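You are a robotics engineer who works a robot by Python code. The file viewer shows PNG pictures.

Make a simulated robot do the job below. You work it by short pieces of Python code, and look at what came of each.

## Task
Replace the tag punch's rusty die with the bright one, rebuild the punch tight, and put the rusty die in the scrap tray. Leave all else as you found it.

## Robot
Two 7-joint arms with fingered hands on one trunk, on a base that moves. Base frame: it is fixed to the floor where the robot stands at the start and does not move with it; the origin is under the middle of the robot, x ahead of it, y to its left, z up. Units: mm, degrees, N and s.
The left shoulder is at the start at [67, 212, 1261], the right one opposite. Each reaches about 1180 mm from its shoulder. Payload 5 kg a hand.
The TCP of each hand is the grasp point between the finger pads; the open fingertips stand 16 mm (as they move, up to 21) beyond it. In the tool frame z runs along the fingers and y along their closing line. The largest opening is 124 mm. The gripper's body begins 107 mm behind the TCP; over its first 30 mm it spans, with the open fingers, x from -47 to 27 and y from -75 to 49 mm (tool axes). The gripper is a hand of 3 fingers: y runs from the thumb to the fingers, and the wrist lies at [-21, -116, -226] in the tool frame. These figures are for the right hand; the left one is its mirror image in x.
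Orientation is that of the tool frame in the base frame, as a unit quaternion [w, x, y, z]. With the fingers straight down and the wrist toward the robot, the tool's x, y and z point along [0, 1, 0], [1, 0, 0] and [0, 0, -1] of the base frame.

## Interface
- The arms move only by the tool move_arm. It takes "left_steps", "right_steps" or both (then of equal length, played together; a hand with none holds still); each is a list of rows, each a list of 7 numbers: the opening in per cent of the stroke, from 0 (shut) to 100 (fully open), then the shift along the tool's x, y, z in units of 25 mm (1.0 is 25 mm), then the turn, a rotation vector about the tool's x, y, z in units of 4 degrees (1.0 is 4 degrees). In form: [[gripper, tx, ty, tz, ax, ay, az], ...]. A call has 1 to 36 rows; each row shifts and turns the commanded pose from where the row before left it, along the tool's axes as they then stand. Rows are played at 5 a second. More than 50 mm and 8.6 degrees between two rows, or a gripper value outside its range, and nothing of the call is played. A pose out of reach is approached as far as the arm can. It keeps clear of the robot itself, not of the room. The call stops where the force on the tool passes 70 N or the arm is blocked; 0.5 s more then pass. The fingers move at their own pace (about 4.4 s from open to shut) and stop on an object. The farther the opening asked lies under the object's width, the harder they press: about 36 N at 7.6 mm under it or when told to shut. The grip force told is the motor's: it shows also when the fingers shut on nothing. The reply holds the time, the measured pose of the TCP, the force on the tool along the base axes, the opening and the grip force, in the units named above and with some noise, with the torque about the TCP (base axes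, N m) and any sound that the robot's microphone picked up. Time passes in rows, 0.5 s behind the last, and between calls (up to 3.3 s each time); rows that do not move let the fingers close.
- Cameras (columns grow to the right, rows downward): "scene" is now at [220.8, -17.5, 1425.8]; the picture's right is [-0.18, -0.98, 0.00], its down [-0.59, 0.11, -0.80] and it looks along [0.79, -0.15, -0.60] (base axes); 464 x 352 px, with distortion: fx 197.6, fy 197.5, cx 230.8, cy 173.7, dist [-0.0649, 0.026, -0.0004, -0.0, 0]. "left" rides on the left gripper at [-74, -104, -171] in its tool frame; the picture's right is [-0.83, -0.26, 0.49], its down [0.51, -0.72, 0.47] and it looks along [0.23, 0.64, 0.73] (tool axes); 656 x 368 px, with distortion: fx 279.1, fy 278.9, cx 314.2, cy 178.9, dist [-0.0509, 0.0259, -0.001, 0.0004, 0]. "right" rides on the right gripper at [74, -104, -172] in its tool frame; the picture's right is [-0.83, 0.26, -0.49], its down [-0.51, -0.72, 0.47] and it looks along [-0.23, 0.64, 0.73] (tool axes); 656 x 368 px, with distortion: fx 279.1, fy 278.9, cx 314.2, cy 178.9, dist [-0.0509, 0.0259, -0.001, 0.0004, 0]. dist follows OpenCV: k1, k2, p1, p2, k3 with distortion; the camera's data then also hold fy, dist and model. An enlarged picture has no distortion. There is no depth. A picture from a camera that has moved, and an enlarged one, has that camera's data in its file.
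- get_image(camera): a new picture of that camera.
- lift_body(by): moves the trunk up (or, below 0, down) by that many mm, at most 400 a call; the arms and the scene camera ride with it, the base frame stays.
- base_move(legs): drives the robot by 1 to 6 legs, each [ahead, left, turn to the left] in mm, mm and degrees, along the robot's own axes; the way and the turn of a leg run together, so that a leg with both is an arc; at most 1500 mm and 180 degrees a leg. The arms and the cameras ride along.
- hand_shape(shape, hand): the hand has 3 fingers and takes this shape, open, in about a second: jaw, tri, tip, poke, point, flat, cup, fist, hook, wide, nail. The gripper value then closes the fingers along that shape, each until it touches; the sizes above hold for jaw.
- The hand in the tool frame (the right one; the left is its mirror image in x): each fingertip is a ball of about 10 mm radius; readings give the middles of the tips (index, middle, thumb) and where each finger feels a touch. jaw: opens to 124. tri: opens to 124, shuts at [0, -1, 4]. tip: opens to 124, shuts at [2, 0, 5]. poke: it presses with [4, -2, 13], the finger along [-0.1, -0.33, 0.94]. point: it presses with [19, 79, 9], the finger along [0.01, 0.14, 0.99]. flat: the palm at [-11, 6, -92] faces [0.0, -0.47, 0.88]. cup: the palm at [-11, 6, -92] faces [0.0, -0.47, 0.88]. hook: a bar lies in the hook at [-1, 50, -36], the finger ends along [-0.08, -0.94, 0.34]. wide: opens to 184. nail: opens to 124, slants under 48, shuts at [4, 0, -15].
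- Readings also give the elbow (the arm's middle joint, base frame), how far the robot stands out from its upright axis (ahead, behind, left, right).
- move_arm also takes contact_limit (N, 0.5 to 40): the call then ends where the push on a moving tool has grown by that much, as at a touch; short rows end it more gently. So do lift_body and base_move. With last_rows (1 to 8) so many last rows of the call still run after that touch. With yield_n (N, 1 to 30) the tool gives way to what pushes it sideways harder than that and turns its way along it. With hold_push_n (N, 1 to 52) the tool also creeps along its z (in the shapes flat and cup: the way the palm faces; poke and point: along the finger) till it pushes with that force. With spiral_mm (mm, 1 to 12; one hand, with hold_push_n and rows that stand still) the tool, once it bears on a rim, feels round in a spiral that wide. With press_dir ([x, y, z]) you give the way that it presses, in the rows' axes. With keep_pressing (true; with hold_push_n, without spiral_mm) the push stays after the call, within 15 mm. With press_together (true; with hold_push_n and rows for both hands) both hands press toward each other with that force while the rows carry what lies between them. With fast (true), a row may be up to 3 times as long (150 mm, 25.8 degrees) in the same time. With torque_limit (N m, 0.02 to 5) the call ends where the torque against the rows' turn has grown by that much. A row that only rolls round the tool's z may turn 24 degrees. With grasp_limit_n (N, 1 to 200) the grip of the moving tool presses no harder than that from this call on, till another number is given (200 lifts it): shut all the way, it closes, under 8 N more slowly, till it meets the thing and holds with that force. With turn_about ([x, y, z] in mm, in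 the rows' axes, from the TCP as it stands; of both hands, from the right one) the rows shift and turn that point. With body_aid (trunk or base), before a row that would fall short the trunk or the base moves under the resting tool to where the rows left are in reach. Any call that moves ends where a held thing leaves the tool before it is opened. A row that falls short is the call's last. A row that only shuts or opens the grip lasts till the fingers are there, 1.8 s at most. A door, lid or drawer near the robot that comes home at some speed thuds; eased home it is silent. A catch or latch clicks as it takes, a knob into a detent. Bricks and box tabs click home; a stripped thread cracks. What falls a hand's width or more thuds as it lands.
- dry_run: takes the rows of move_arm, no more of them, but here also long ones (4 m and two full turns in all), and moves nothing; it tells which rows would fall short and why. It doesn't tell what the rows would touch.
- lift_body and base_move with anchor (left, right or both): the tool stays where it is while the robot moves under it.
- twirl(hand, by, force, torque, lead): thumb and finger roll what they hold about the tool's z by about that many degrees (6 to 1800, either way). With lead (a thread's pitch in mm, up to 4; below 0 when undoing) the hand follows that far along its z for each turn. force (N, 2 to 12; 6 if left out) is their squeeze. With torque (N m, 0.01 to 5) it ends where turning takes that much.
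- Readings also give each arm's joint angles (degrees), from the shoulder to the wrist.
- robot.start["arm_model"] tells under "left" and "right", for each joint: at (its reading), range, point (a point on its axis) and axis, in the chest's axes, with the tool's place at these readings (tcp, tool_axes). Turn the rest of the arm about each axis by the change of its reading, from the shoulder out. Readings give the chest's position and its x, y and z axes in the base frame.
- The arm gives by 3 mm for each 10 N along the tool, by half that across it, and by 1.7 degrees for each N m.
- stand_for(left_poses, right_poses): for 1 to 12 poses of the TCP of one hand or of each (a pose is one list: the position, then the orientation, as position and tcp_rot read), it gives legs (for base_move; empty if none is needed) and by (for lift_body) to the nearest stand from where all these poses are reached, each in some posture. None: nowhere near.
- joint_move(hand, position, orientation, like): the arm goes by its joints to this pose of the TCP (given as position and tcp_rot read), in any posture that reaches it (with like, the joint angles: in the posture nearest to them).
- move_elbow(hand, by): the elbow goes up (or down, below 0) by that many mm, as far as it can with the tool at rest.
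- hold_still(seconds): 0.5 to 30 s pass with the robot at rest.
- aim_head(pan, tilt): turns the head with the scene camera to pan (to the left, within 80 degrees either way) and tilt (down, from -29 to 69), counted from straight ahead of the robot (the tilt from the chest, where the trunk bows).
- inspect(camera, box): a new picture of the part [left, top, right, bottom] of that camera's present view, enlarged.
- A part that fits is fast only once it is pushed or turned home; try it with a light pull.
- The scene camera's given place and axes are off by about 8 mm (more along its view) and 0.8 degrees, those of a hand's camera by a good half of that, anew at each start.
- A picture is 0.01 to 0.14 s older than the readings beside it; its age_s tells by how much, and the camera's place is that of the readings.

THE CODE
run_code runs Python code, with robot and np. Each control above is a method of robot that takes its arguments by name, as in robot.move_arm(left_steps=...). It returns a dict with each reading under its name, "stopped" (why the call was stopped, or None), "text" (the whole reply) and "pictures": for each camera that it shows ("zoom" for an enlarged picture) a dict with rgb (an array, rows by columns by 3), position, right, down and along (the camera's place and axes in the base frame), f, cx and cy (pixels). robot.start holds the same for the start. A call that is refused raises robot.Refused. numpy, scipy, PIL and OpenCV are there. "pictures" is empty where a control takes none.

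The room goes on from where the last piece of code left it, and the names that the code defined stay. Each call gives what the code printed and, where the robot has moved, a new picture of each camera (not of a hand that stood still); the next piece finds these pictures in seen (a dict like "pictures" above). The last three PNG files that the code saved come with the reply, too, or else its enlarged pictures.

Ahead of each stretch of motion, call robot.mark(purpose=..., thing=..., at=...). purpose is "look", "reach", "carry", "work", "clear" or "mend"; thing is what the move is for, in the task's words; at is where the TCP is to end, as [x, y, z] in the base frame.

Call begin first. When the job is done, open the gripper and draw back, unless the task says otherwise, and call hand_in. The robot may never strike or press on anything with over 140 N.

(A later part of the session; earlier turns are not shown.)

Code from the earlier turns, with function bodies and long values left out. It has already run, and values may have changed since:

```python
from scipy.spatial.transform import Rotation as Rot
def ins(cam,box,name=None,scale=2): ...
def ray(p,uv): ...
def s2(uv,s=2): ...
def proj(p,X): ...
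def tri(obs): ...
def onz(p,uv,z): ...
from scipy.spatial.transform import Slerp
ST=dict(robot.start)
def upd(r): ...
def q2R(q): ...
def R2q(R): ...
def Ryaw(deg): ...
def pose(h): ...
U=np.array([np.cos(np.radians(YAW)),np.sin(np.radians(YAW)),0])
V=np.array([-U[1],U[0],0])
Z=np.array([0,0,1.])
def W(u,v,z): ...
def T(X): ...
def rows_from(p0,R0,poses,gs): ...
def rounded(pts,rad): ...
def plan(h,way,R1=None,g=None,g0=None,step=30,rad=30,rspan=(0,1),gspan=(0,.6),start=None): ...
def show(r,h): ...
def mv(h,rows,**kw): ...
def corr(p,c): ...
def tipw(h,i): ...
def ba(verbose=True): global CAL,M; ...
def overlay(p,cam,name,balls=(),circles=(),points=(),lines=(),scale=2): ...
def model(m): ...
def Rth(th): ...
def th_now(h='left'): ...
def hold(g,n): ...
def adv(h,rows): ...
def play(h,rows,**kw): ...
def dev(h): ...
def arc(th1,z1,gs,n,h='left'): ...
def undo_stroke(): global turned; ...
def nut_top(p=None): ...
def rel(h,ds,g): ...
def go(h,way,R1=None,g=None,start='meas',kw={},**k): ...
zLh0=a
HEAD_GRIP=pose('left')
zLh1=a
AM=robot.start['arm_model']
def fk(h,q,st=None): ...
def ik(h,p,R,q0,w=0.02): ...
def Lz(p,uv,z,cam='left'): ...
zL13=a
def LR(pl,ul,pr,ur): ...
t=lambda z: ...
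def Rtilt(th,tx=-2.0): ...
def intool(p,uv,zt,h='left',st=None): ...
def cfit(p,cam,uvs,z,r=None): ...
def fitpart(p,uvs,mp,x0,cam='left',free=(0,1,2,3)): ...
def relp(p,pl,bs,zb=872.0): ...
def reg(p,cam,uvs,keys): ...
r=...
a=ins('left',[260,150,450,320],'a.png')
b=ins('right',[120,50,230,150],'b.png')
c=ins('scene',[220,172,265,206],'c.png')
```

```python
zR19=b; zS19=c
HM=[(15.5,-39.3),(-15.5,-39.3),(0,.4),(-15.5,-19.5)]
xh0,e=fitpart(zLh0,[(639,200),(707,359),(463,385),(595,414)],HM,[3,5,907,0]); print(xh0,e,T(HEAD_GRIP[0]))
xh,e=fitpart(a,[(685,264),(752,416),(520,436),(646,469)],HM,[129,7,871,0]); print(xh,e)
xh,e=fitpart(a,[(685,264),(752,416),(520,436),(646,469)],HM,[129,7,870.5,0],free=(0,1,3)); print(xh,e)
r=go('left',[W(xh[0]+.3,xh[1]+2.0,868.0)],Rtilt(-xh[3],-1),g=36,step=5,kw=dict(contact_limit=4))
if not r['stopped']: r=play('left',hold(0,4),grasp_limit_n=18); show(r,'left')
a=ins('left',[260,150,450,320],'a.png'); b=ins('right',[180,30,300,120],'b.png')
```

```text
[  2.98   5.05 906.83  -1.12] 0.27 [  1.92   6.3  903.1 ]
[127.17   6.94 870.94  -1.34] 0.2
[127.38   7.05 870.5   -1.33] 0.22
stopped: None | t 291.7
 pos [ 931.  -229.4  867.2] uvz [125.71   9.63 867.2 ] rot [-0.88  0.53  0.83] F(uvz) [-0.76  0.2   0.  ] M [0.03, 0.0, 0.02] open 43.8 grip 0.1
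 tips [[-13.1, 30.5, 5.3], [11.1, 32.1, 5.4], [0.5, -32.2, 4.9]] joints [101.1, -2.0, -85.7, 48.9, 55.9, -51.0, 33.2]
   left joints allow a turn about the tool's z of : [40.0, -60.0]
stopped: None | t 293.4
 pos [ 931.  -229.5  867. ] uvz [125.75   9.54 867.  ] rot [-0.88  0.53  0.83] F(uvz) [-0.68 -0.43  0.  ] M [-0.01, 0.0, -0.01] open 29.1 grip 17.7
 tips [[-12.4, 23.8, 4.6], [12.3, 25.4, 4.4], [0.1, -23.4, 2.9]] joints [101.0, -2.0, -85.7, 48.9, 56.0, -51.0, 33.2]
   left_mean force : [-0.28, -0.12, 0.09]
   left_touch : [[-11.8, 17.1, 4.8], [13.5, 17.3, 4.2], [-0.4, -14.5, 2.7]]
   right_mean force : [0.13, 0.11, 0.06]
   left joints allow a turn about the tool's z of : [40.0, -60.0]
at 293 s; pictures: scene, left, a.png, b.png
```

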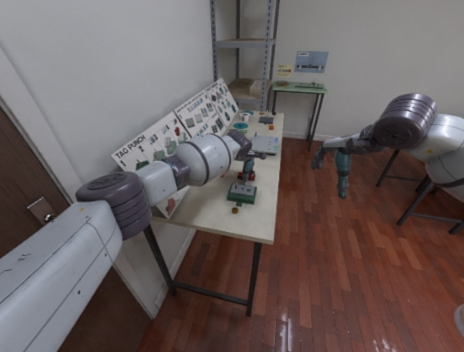

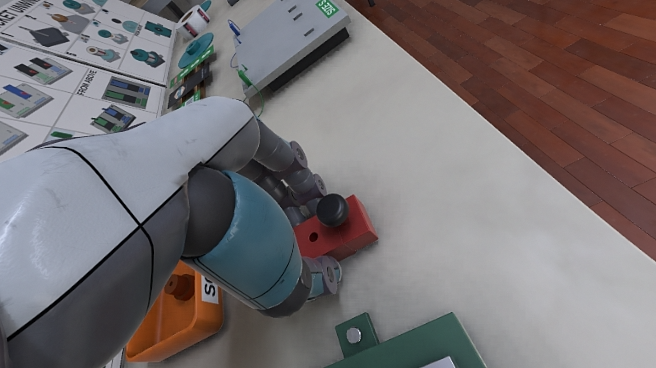

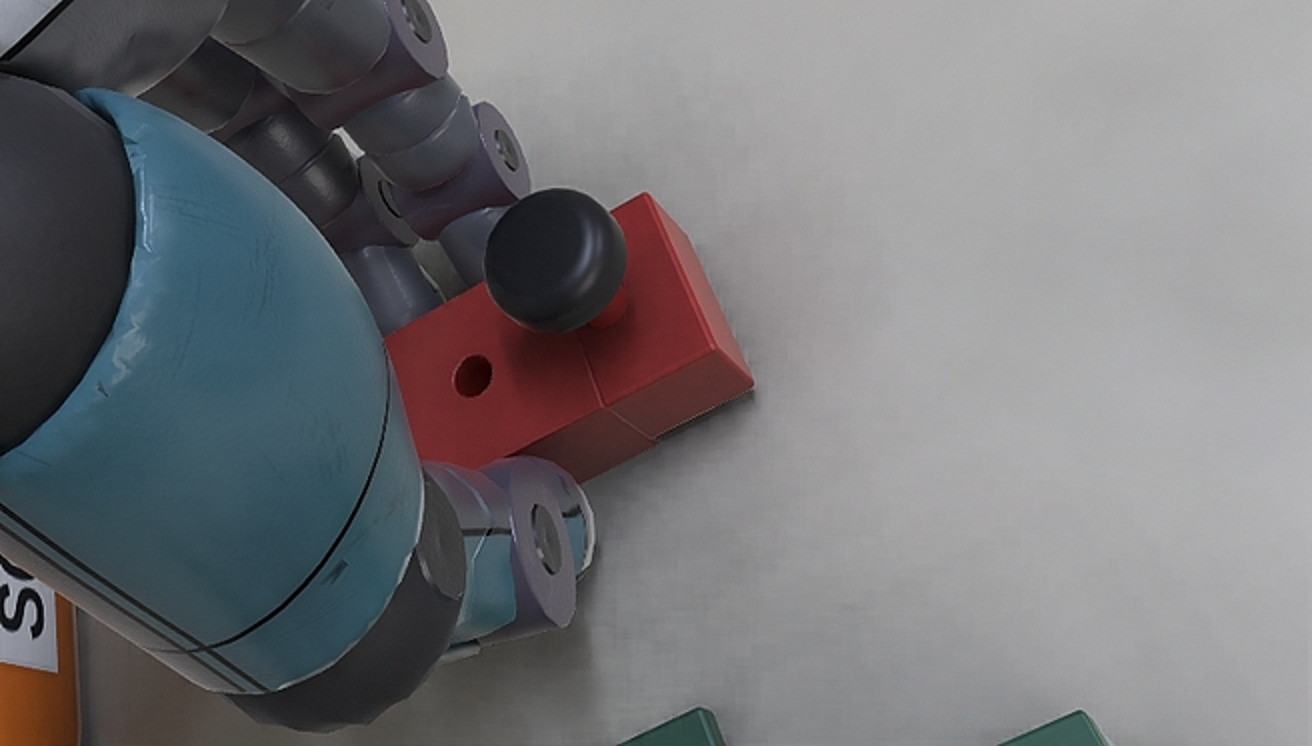

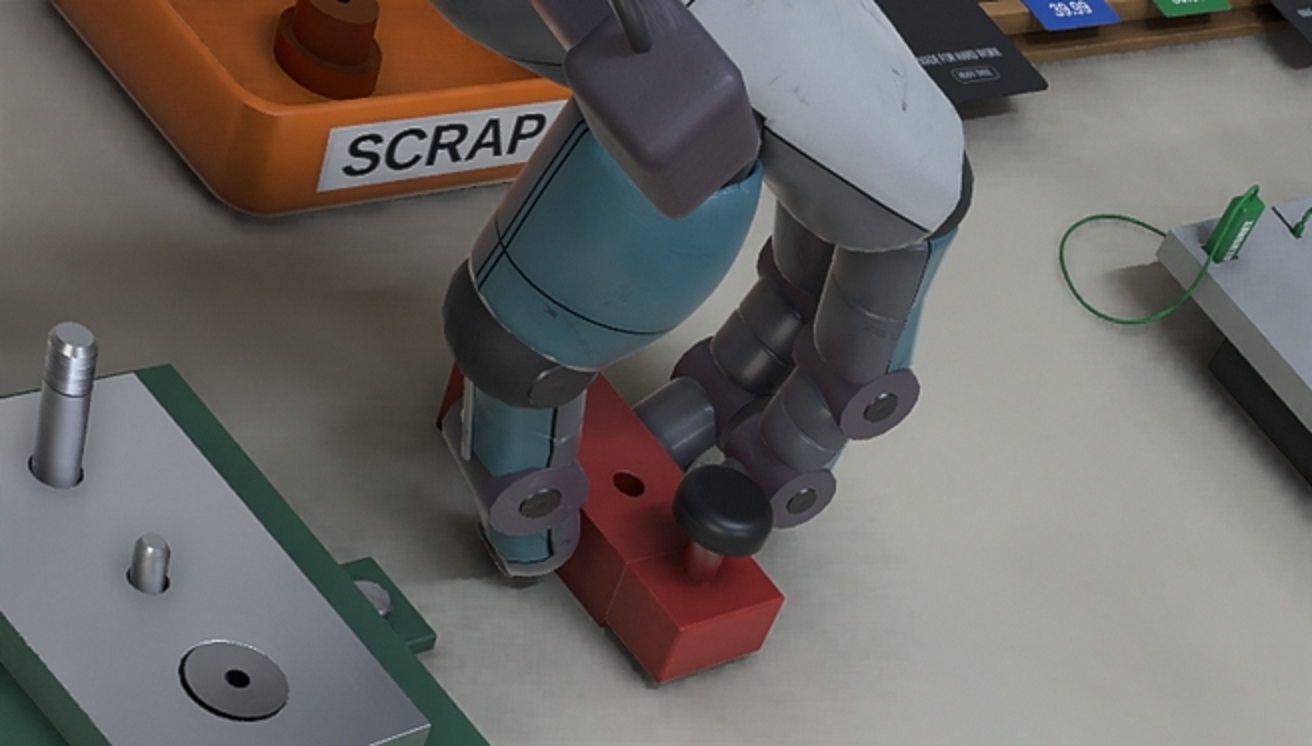

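```python
xh,e=fitpart(a,[(646,192),(716,348),(473,376),(604,406)],HM,[127,7,871,0]); off=xh[:3]-T(pose('left')[0]); print(xh,e,off)
Rh=Rot.from_rotvec([0,0,np.radians(-xh[3])])*pose('left')[1]
tg=W(3.1-off[0],4.5-off[1],942)
robot.mark(purpose='carry',thing='red head of the tag punch',at=list(tg*[1,1,0]+903*Z))
r=go('left',[W(125.7,9.5,956),tg+14*Z,tg],Rh,g=0,step=15,rad=[45,14])
a=ins('left',[260,150,450,330],'a.png'); b=ins('right',[120,20,230,135],'b.png'); c=ins('scene',[220,164,268,204],'c.png')
```

```text
[125.96   6.66 870.57  -1.54] 0.32 [ 0.21 -2.88  3.57]
stopped: None | t 298.0
 pos [ 819.4 -178.6  943.1] uvz [  3.1    8.51 943.1 ] rot [-0.76  0.33 -0.25] F(uvz) [ 0.51  0.57 -2.6 ] M [-0.02, 0.01, -0.01] open 29.1 grip 18.1
 tips [[-12.4, 23.8, 4.6], [12.3, 25.4, 4.4], [0.1, -23.4, 2.9]] joints [104.6, 13.8, -86.1, 83.8, 50.5, -64.6, 51.3]
   left_touch : [[-11.9, 16.4, 5.0], [13.3, 16.6, 3.5], [0.2, -15.5, 2.7]]
   left joints allow a turn about the tool's z of : [120.0, -130.0]
at 298 s; pictures: scene, left, a.png, b.png, c.png
```

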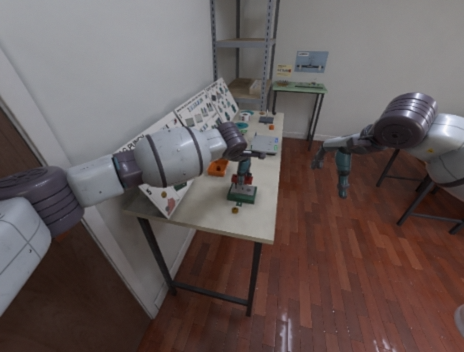

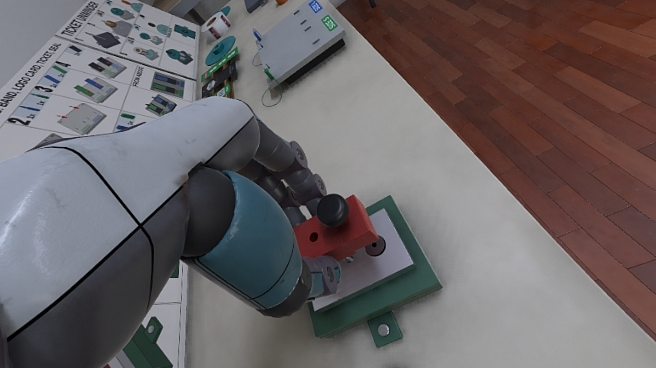

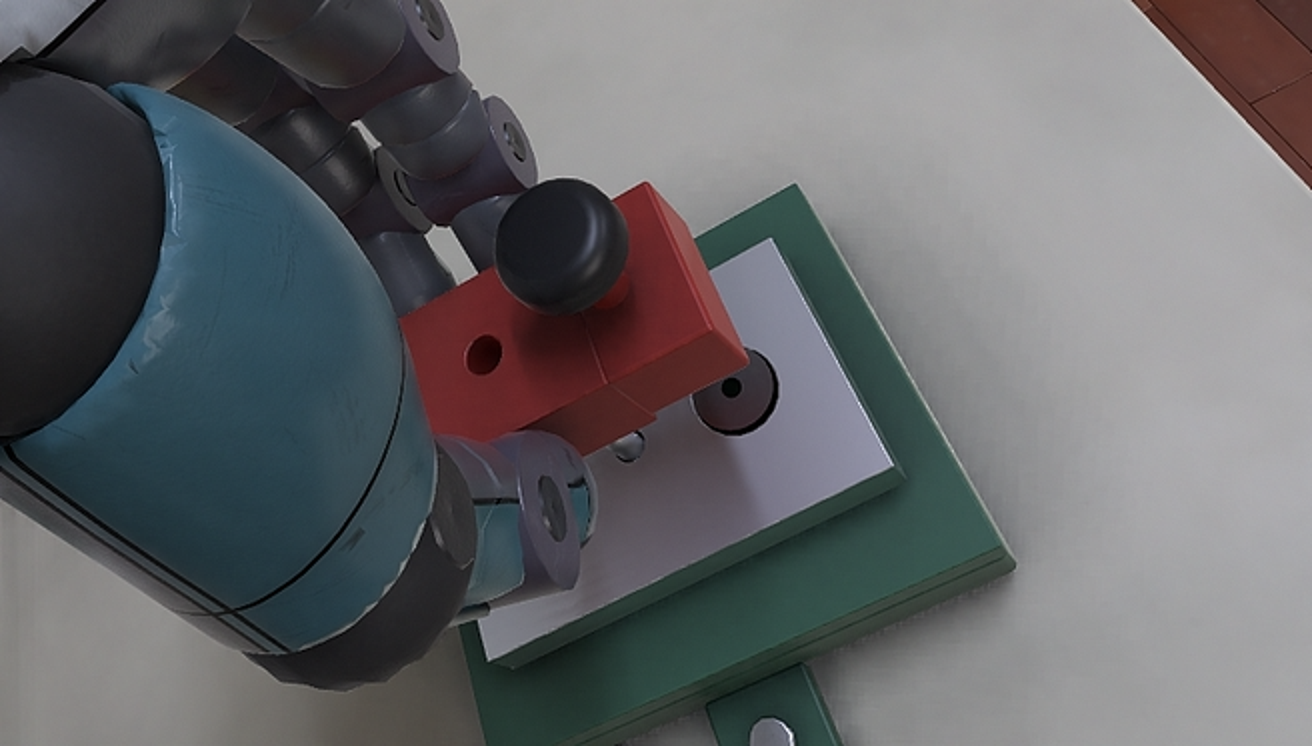

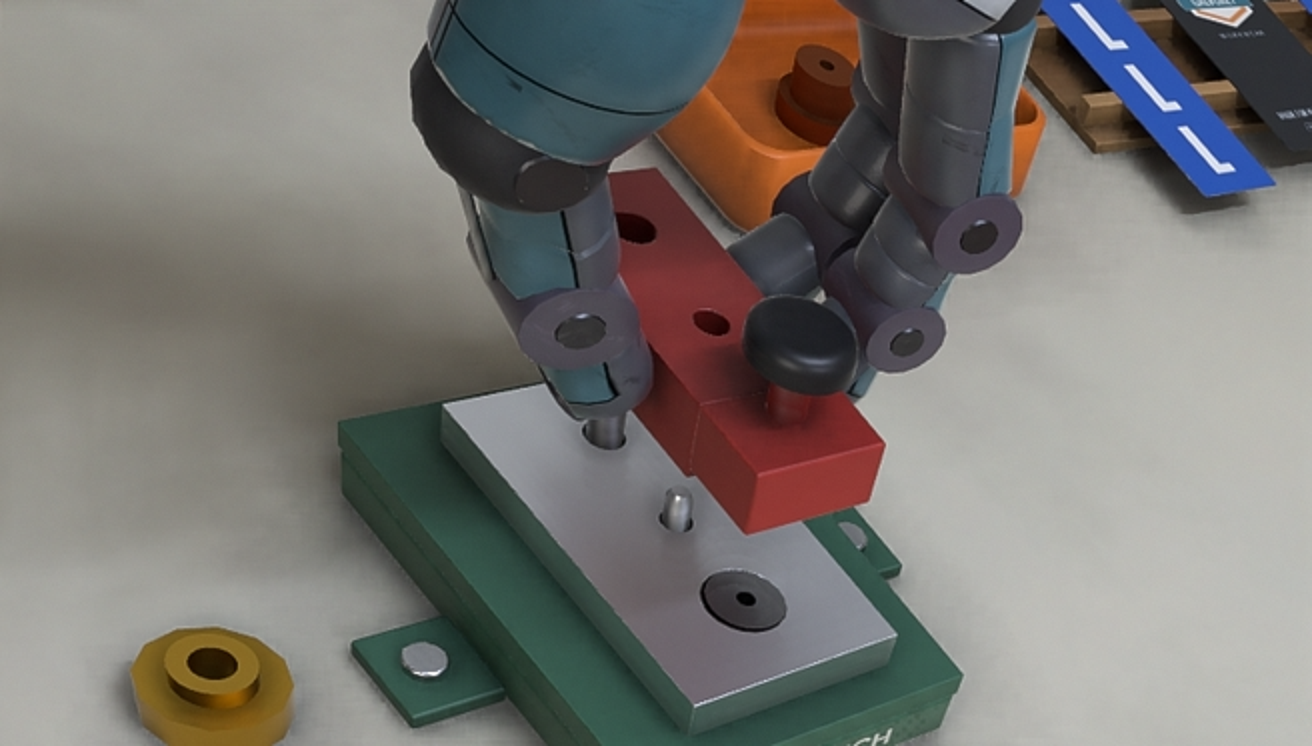

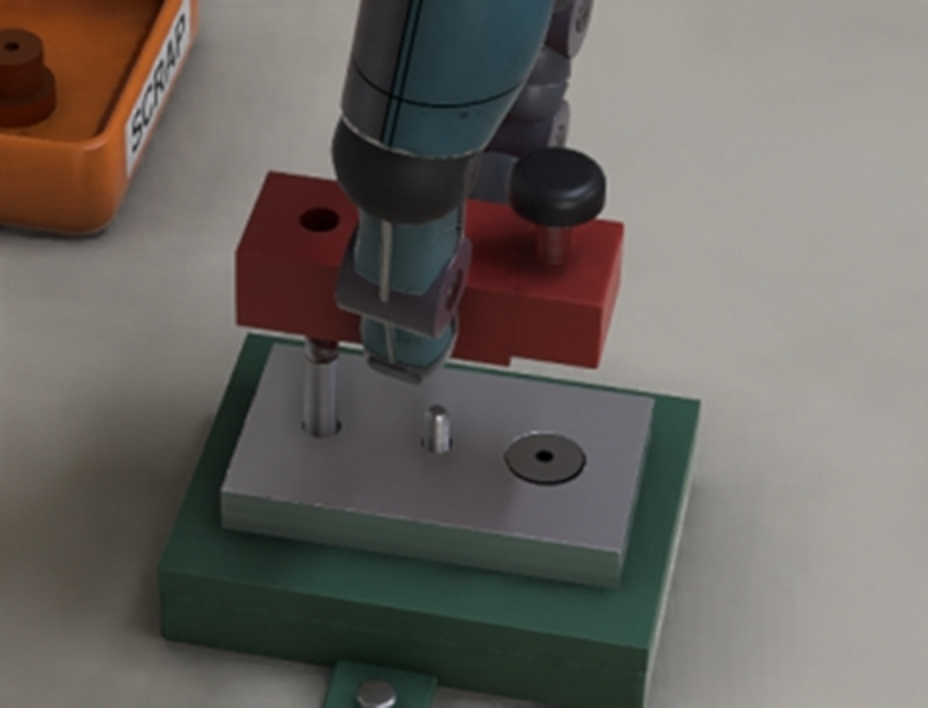

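```python
qR=reg(b,'right',[(338,422),(962,674)],['b_nl','b_fr']); qS=reg(c,'scene',[(159,570),(700,400),(646,648)],['b_nl','b_fr','b_nr'])
for n,ur,us in [('stud hole',(633,228),(319,219)),('h_fr',(885,443),(624,223)),('h_nr',(759,476),(604,307)),('dowel top',(680,492),(437,410))]:
    X,e=tri([(qR,s2(ur)),(qS,s2(us))]); print(n,T(X),e)
D=model(M); print(T(D['nut']),T(D['h_fr']),T(D['h_nr']))
BM2=[(44.7,-57.2,0),(-44.7,-57.2,0)]
xb,_=fitpart(a,[(796,183),(1003,541)],BM2,[3,5,872,0],free=(0,1,3)); xh,e=fitpart(a,[(646,181),(712,328),(484,355),(607,383)],HM,[3,5,946,0]); print(xb,xh,e,xh-xb)
xb,_=fitpart(zLh1,[(792,206),(1008,580)],BM2,[3,5,872,0],free=(0,1,3)); xh,e=fitpart(zLh1,[(639,204),(707,365),(463,388),(595,420)],HM,[3,5,946,0]); print(xb,xh,e,xh-xb)
```

```text
stud hole [  4.73  34.16 944.98] [0.2, 0.2]
h_fr [ 19.57 -34.02 945.12] [0.1, 0.1]
h_nr [-11.91 -34.31 945.08] [0.1, 0.1]
dowel top [  3.48   4.81 894.31] [0.3, 0.3]
[  3.22  32.68 921.68] [ 18.9  -35.03 906.49] [-12.19 -35.09 906.49]
[  3.02   3.58 872.     0.31] [  3.07   5.19 945.37  -0.5 ] 0.32 [ 0.05  1.61 73.37 -0.81]
[  2.57   4.37 872.     0.57] [  1.4    4.85 952.    -1.45] 0.25 [-1.17  0.49 80.   -2.02]
at 298 s; pictures: none, as the robot has not moved
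```

```python
rows=rel('left',[-U*.8-V*1.3-Z*.5,-Z*1.5,-Z*1.5,-Z*1.5,-Z*1.5,-Z*2,-Z*3,-Z*4,-Z*4,-Z*3,-Z*2.5],0); rows[0][6]=-0.4/4
r=play('left',rows,contact_limit=4.5); show(r,'left')
a=ins('left',[260,150,450,330],'a.png'); b=ins('right',[120,20,230,135],'b.png'); c=ins('scene',[220,164,268,204],'c.png')
```

```text
stopped: None | t 300.6
 pos [ 819.7 -179.4  919.5] uvz [  3.71   7.91 919.5 ] rot [-0.91  0.37 -0.66] F(uvz) [-1.36 -0.63 -2.  ] M [0.02, 0.04, 0.0] open 27.9 grip 18.2
 tips [[-12.4, 23.8, 4.6], [11.7, 24.8, 4.5], [0.1, -23.4, 2.9]] joints [103.3, 13.5, -87.3, 83.1, 48.9, -63.4, 52.5]
   left_touch : [[-11.7, 17.3, 5.5], [11.1, 17.1, 3.9], [0.1, -15.6, 2.8]]
   left joints allow a turn about the tool's z of : [110.0, -120.0]
at 301 s; pictures: scene, left, a.png, b.png, c.png
```

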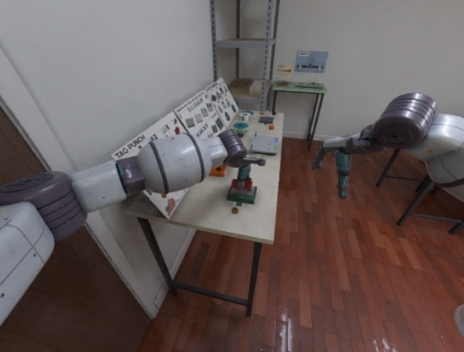

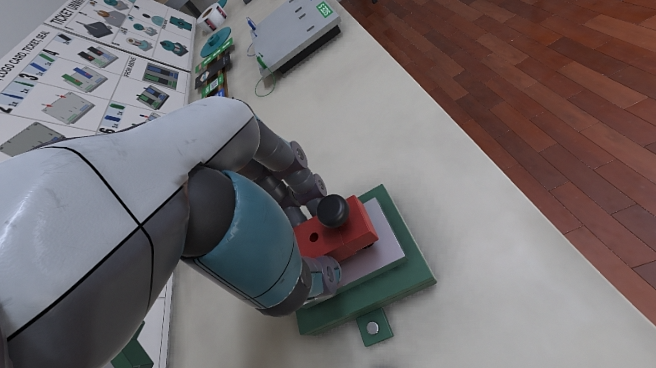

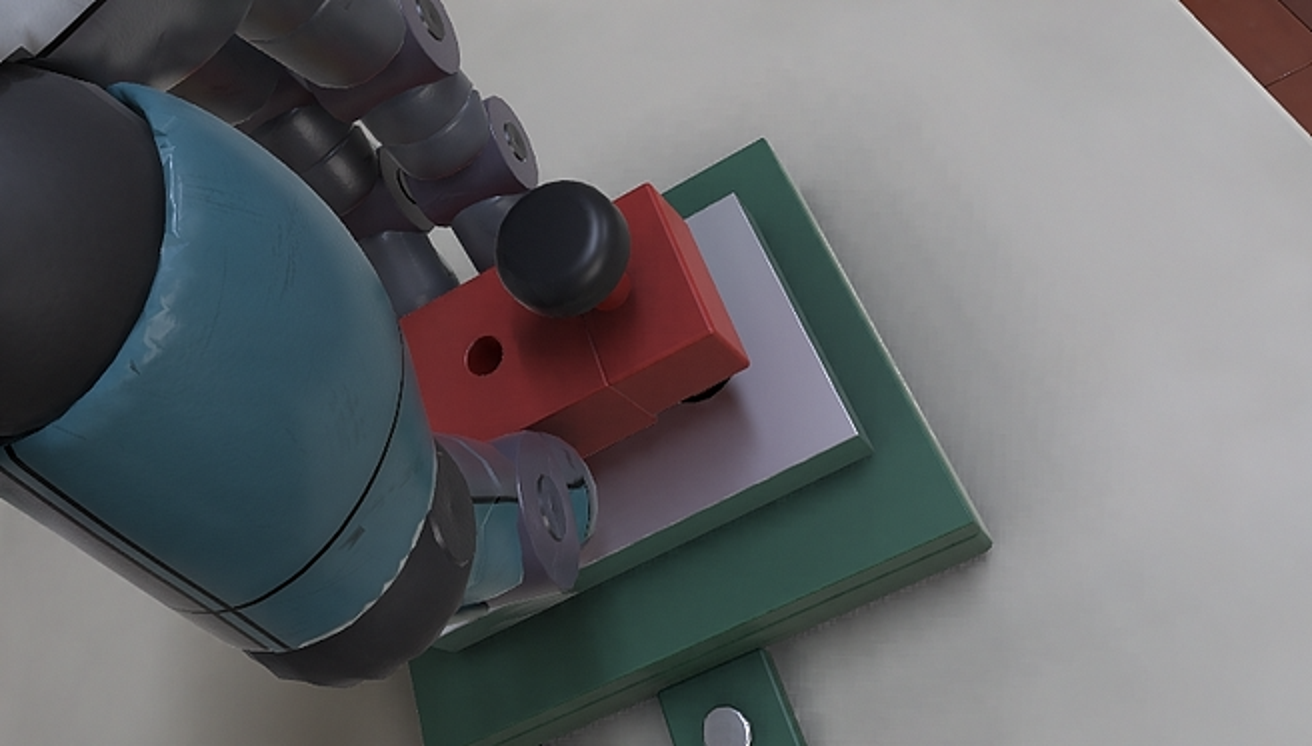

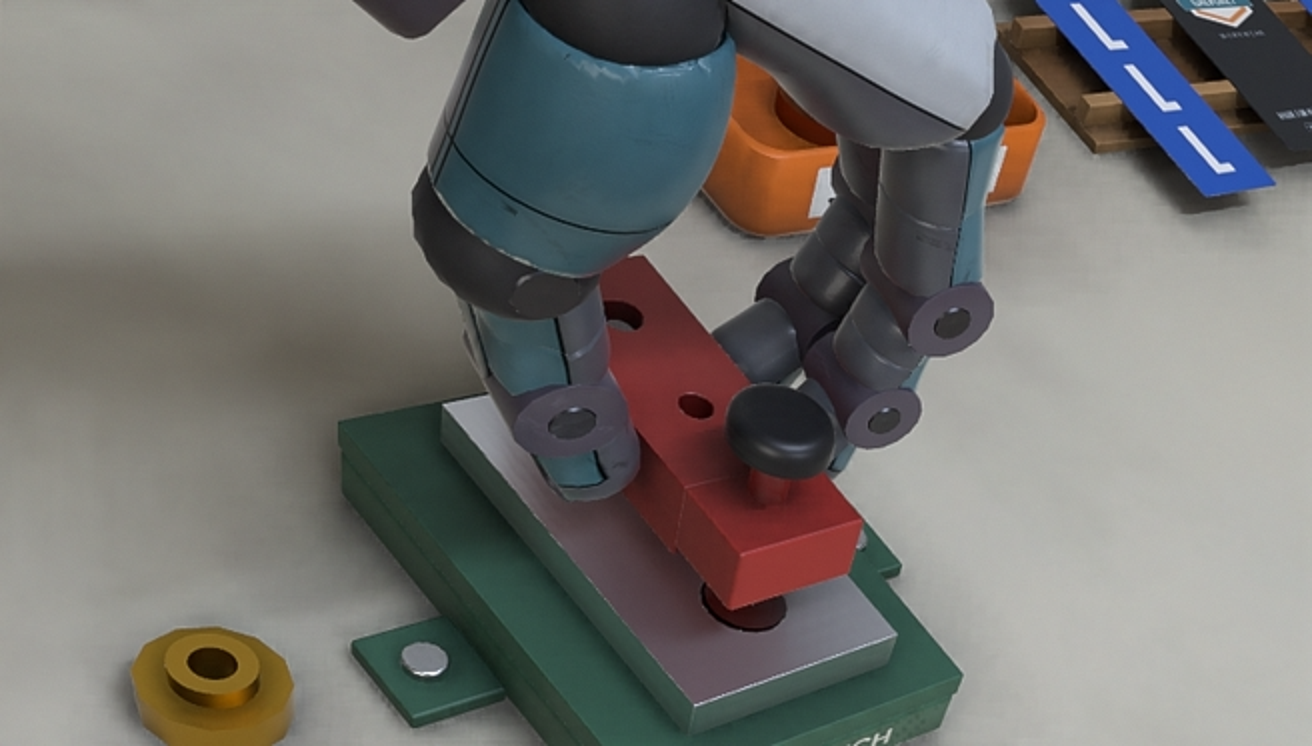

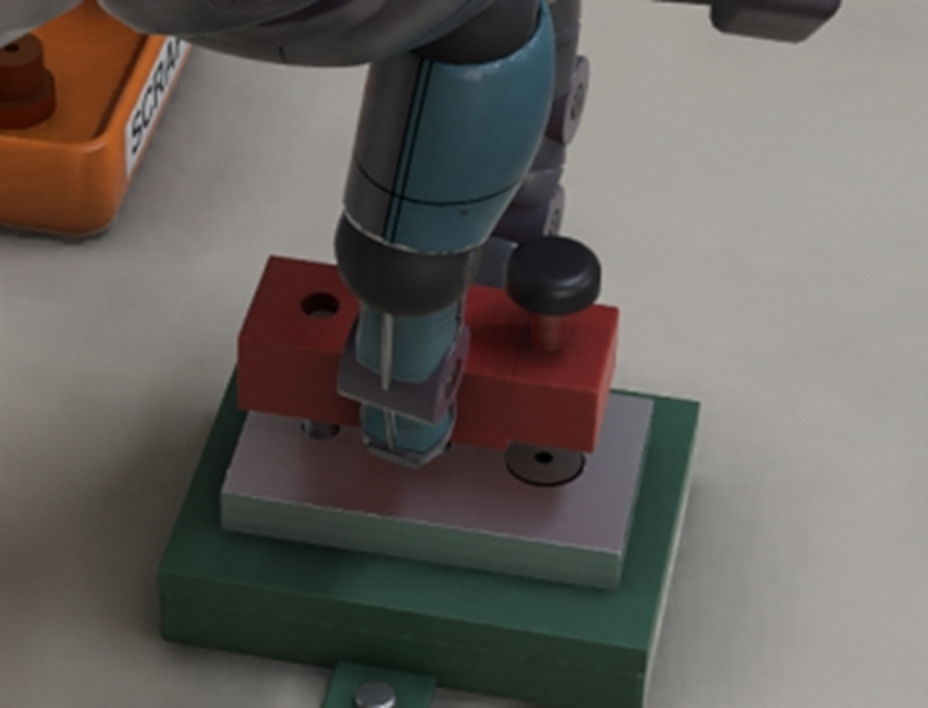

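```python
r=play('left',rel('left',[-U*.7-V*.5-Z*1,-Z*1.5,-Z*1.5,-Z*1.5,-Z*2,-Z*2.5,-Z*2.5,-Z*2]+[-Z*1]*7,0),contact_limit=6); show(r,'left')
a=ins('left',[260,150,450,330],'a.png'); b=ins('right',[120,20,230,135],'b.png'); c=ins('scene',[220,164,268,204],'c.png')
```

```text
stopped: stopped in row 12 (left hand): the force on the tool changed by as much as was asked; the commanded pose now lies on the row's line, as far along as the tool got | t 303.6
 pos [ 817.8 -178.8  903. ] uvz [  1.73   7.65 903.  ] rot [-0.66  0.4  -0.76] F(uvz) [-0.44  0.24 -0.7 ] M [0.04, 0.03, 0.01] open 27.8 grip 17.4
 tips [[-12.4, 23.8, 4.6], [11.7, 24.8, 4.5], [-1.1, -23.7, 2.8]] joints [102.2, 13.4, -87.4, 82.7, 47.9, -62.8, 52.6]
   left_touch : [[-12.1, 16.8, 5.6], [11.7, 16.3, 3.5], [-1.3, -16.1, 3.2]]
   left joints allow a turn about the tool's z of : [110.0, -120.0]
   stopped in row 12 (left hand) : the force on the tool changed by as much as was asked; the commanded pose now lies on the row's line, as far along as the tool got
at 304 s; pictures: scene, left, a.png, b.png, c.png
```

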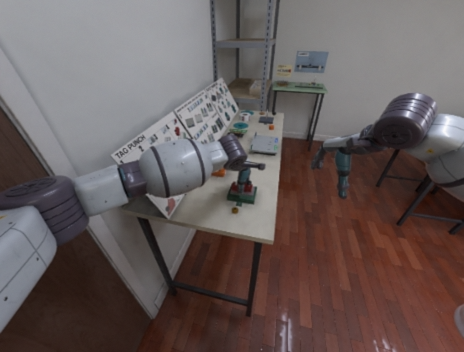

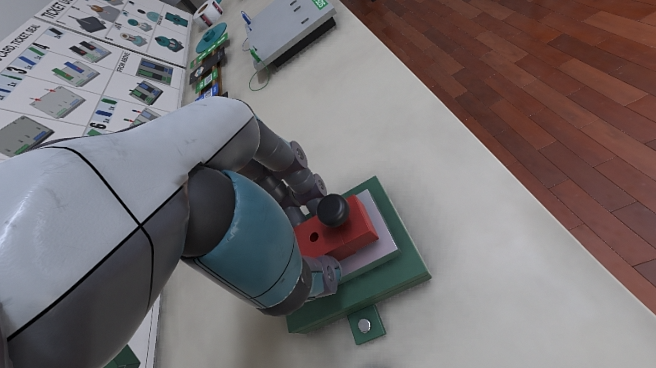

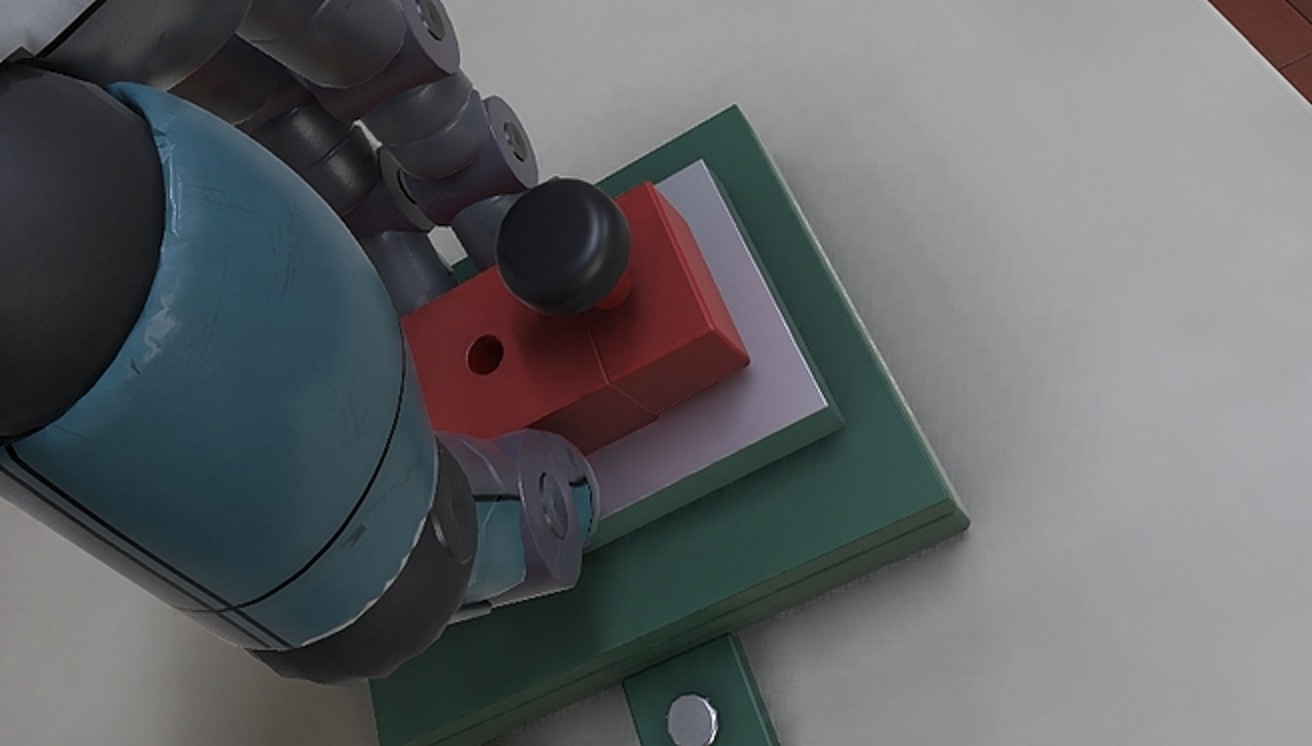

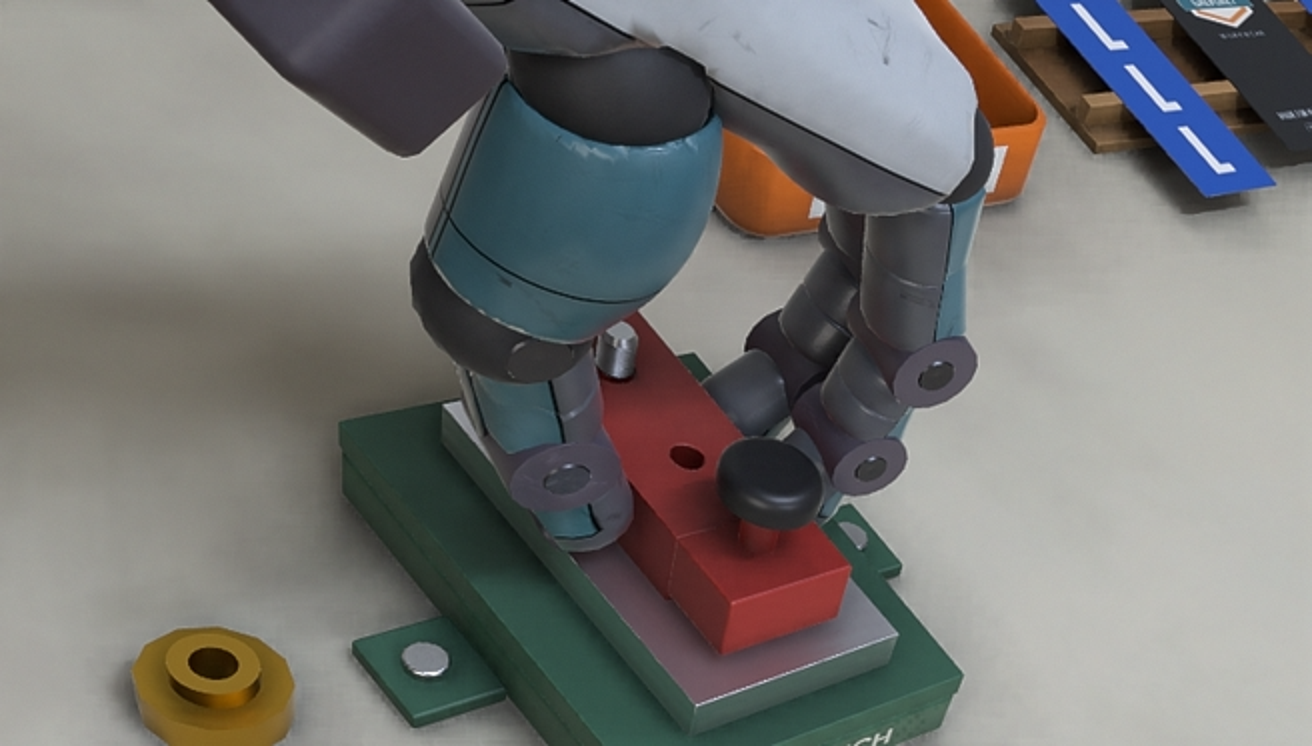

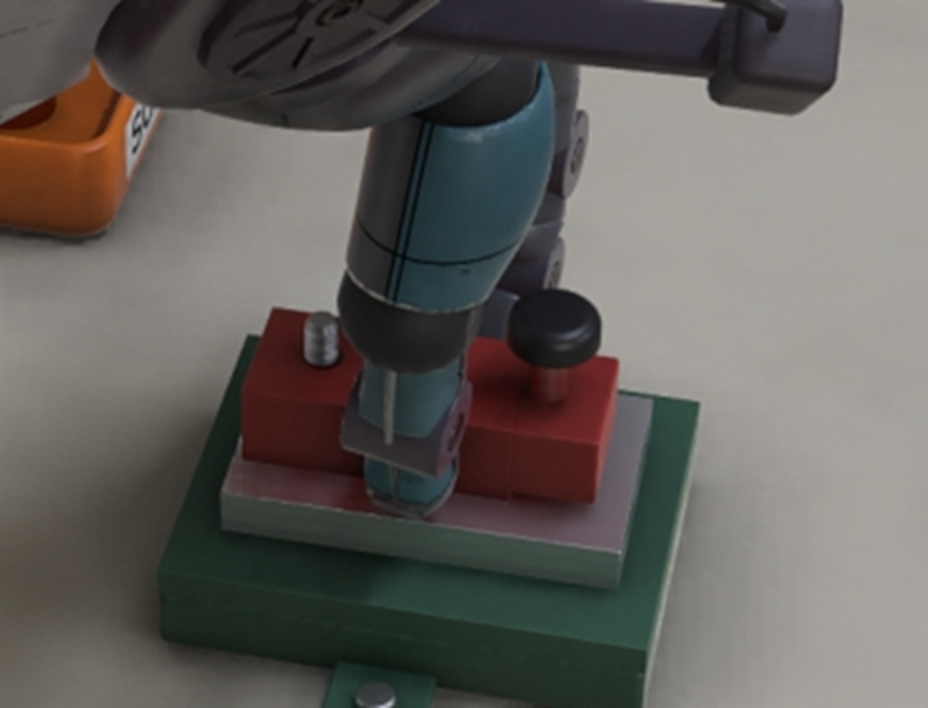

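```python
zRn2=ins('right',[80,108,135,145],'a.png')
def Rax(y,z):
    y=np.array(y,float); z=np.array(z,float); z/=np.linalg.norm(z); y=y-z*(y@z); y/=np.linalg.norm(y); return Rot.from_matrix(np.stack([np.cross(y,z),y,z],1))
def track(h,q,p0,Ra,p1,Rb,n=8,verbose=False):
    sl=Slerp([0,1],Rot.concatenate([Ra,Rb])); out=[]
    for s in np.linspace(1/n,1,n):
        q,e=ik(h,p0+(p1-p0)*s,sl(s),q); pts_=fk(h,q)[2]; out.append((q,e,T(pts_[3]),T(pts_[5])))
    rg=np.array(AM[h]['range']); mg=min(np.minimum(o[0]-rg[:,0],rg[:,1]-o[0]).min() for o in out)
    print('  ',h,q.round(0),'maxerr',round(max(o[1] for o in out),1),'margin',round(mg),'elbow',out[-1][2].round(0),'max v',round(max(o[2][1] for o in out)),'wrist',out[-1][3].round(0))
    return q
NP=W(-93.4,15.7,860)
for az in (0,15,30):
    zl=-V*np.cos(np.radians(az))+U*np.sin(np.radians(az)); fw=np.cross(zl,-Z)
    print('az',az,fw)
    H=W(-80,45,960)
    RL=Rax(-Z,zl); RR=Rax(fw,-zl)
    for q0 in ([80,0,-45,60,80,-85,-60],ST['left_joint angles']):
        q=track('left',np.array(q0,float),pose('left')[0],pose('left')[1] if q0[2]<-60 else Rth(85),NP,Rth(90-az))
        q=track('left',q,NP,Rth(90-az),H,RL)
    q=track('right',np.array(ST['right_joint angles']),*pose('right'),H,RR)
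    q=track('right',q,H,RR,W(3,32.7,935),Rth(0))
for th in (60,-60,-90): track('right',q,W(3,32.7,935),Rth(0),W(3,32.7,925),Rth(th))
```

```text
az 0 [ 0.91 -0.42  0.  ]
   left [ 80.   7. -49.  70.  78. -91. -67.] maxerr 0.0 margin 22 elbow [-492.  243. 1000.] max v 243 wrist [ -72.  132. 1085.]
   left [ 74.  11. -33.  69.  87. -99. 105.] maxerr 0.0 margin 14 elbow [-532.  269.  973.] max v 269 wrist [-101.  270. 1076.]
   left [ 95.  15. -78.  70. 103. -73. -67.] maxerr 0.0 margin 38 elbow [-477.  311. 1105.] max v 342 wrist [ -72.  132. 1085.]
   left [101.  25. -89.  69. 134. -69.  95.] maxerr 0.0 margin 30 elbow [-523.  384. 1152.] max v 384 wrist [-101.  270. 1076.]
   right [  32.   23.  -12.  110. -129.   22. -114.] maxerr 0.0 margin 18 elbow [-514. -465.  822.] max v -465 wrist [-196. -180.  939.]
   right [  74.   26.  -41.   97. -163.  100. -120.] maxerr 0.0 margin 1 elbow [-271. -363.  986.] max v -363 wrist [-113.   11. 1160.]
az 15 [ 0.98 -0.17  0.  ]
   left [ 77.  10. -48.  77.  73. -85. -52.] maxerr 0.0 margin 22 elbow [-516.  256.  981.] max v 256 wrist [-103.  133. 1085.]
   left [ 66.  11. -26.  82.  77. -93. 119.] maxerr 0.0 margin 21 elbow [-574.  252.  922.] max v 255 wrist [-159.  257. 1076.]
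   left [ 96.  19. -80.  77.  99. -63. -50.] maxerr 0.0 margin 39 elbow [-495.  337. 1108.] max v 349 wrist [-103.  133. 1085.]
   left [103.  32. -93.  82. 131. -51. 109.] maxerr 0.0 margin 33 elbow [-562.  420. 1163.] max v 420 wrist [-159.  257. 1076.]
   right [  37.   26.  -11.  102.  -91.   32. -146.] maxerr 0.0 margin 20 elbow [-472. -471.  841.] max v -471 wrist [-133. -203.  939.]
   right [  74.   26.  -42.   97. -162.  100. -120.] maxerr 0.0 margin 2 elbow [-269. -366.  989.] max v -366 wrist [-113.   11. 1160.]
az 30 [ 1.    0.09 -0.  ]
   left [ 74.  11. -47.  83.  65. -79. -36.] maxerr 0.0 margin 23 elbow [-536.  263.  964.] max v 263 wrist [-133.  127. 1085.]
   left [ 57.   5. -17.  93.  61. -92. 130.] maxerr 0.0 margin 23 elbow [-602.  188.  871.] max v 254 wrist [-211.  230. 1076.]
   left [ 97.  22. -84.  83.  91. -54. -30.] maxerr 0.0 margin 38 elbow [-509.  358. 1119.] max v 359 wrist [-133.  127. 1085.]
   left [104.  36. -96.  93. 119. -34. 130.] maxerr 0.0 margin 42 elbow [-588.  441. 1176.] max v 441 wrist [-211.  230. 1076.]
   right [  43.   24.  -10.   92.  -76.   50. -160.] maxerr 0.0 margin 12 elbow [-433. -444.  853.] max v -444 wrist [ -67. -208.  939.]
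   right [  76.   29.  -46.   97. -159.   99. -117.] maxerr 0.0 margin 5 elbow [-258. -378. 1007.] max v -378 wrist [-113.   11. 1160.]
   right [ 105.   25.  -87.   78. -124.  114.  -46.] maxerr 0.0 margin 1 elbow [-192. -303. 1182.] max v -303 wrist [ -73.  122. 1151.]
   right [  87.   43.  -62.   92. -116.   62. -171.] maxerr 0.0 margin 1 elbow [-232. -472. 1099.] max v -393 wrist [ -36.  -78. 1150.]
   right [ 141.   33. -146.   98.  -92.    8. -171.] maxerr 83.9 margin 1 elbow [-214. -397. 1414.] max v -397 wrist [ -73.  -85. 1133.]
at 304 s; pictures: a.png
```

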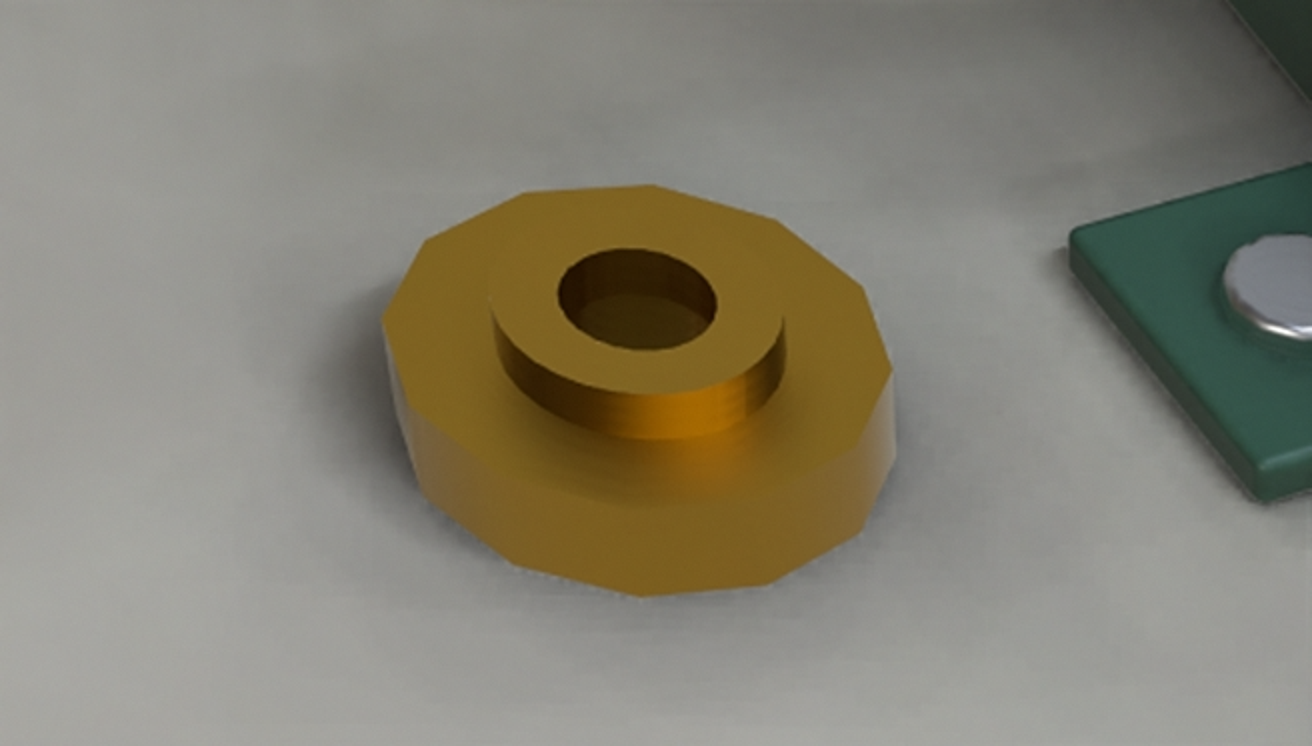

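```python
ZT=849.3
B=np.array([Lz(zRn2,uv,ZT,'right') for uv in [(423,496),(514,565),(640,597),(768,584),(862,530),(897,455)]])
cb=cfit(zRn2,'right',[(423,496),(514,565),(640,597),(768,584),(862,530),(897,455)],ZT,14.0); print('bottom',cb)
top=[(383,319),(426,240),(522,193),(652,184),(778,220),(863,288),(892,369)]
for h in (9,10,11,12): print(h,cfit(zRn2,'right',top,ZT+h))
for h in (14,15,16): print(h,Lz(zRn2,(637,299),ZT+h,'right'))
ct=cfit(zRn2,'right',top,ZT+10)
print([round(float(np.degrees(np.arctan2(*(Lz(zRn2,uv,ZT+10,'right')[:2]-ct[:2])[::-1]))),1) for uv in top])
print('left view',Lz(zL13,(1024,258),ZT+15))
```

```text
bottom [-94.99  13.82]
9 [-94.6   14.58  13.99]
10 [-94.92  13.88  13.96]
11 [-95.24  13.18  13.92]
12 [-95.56  12.48  13.88]
14 [-94.64  14.57 863.3 ]
15 [-94.97  13.86 864.3 ]
16 [-95.29  13.15 865.3 ]
[149.2, 118.9, 90.0, 59.4, 28.6, -1.5, -31.1]
left view [-92.46  16.42 864.3 ]
at 304 s; pictures: none, as the robot has not moved
```

```python
robot.mark(purpose='clear',thing='red head of the tag punch',at=list(W(1,9,953)))
r=play('left',hold(38,1))
r=go('left',[W(1,10,953)],None,g=38,step=14)
robot.mark(purpose='mend',thing='thumb nut of the tag punch',at=list(W(-93,16,850)))
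r=upd(robot.move_elbow(hand='left',by=float(1010-ST['left_elbow'][2])))
r=upd(robot.hand_shape(shape='nail',hand='left')); show(r,'left')
r=go('left',[W(-93,16,953),W(-93,16,885)],Rth(76),g=31,g0=100,gspan=(0,.3),step=14,rad=30,rspan=(0,.6)); print('elbow',T(ST['left_elbow']))
a=ins('left',[250,160,420,330],'a.png'); b=ins('right',[60,60,230,160],'b.png'); c=ins('scene',[208,180,266,224],'c.png')
```

```text
stopped: None | t 306.7
 pos [ 816.9 -176.2  955.3] uvz [ -0.18   9.62 955.3 ] rot [-0.82  0.43 -0.66] F(uvz) [ 0.14  0.18 -0.2 ] M [-0.03, -0.02, 0.01] open 47.1 grip 0.0
 tips [[-12.3, 33.1, 4.9], [12.1, 32.9, 5.0], [0.6, -33.9, 3.6]] joints [105.1, 14.0, -85.5, 84.4, 50.8, -65.7, 51.7]
   left joints allow a turn about the tool's z of : [120.0, -130.0]
stopped: None | t 309.4
 pos [ 817.4 -176.3  955. ] uvz [  0.31   9.74 955.  ] rot [-0.76  0.33 -0.76] F(uvz) [-0.19  1.35  0.1 ] M [0.0, 0.01, 0.04] open 111.2 grip 0.1
 tips [[-1.9, 70.0, 2.8], [13.3, -3.3, -53.2], [-1.0, -71.2, 1.3]] joints [81.6, 4.6, -51.2, 84.4, 28.1, -83.2, 30.0]
stopped: None | t 316.1
 pos [ 736.4 -132.9  884.1] uvz [-91.44  14.85 884.1 ] rot [-0.18 -0.41 75.91] F(uvz) [ 0.53 -0.19  1.2 ] M [-0.03, 0.01, 0.01] open 39.0 grip 0.1
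 tips [[-4.4, 28.2, -14.8], [13.1, -3.9, -57.3], [-3.9, -29.7, -15.8]] joints [80.0, 10.9, -50.9, 76.9, 76.8, -83.7, -51.0]
   left joints allow a turn about the tool's z of : [130.0, -130.0]
elbow [-507.96  271.57 1005.8 ]
at 316 s; pictures: scene, left, a.png, b.png, c.png
```

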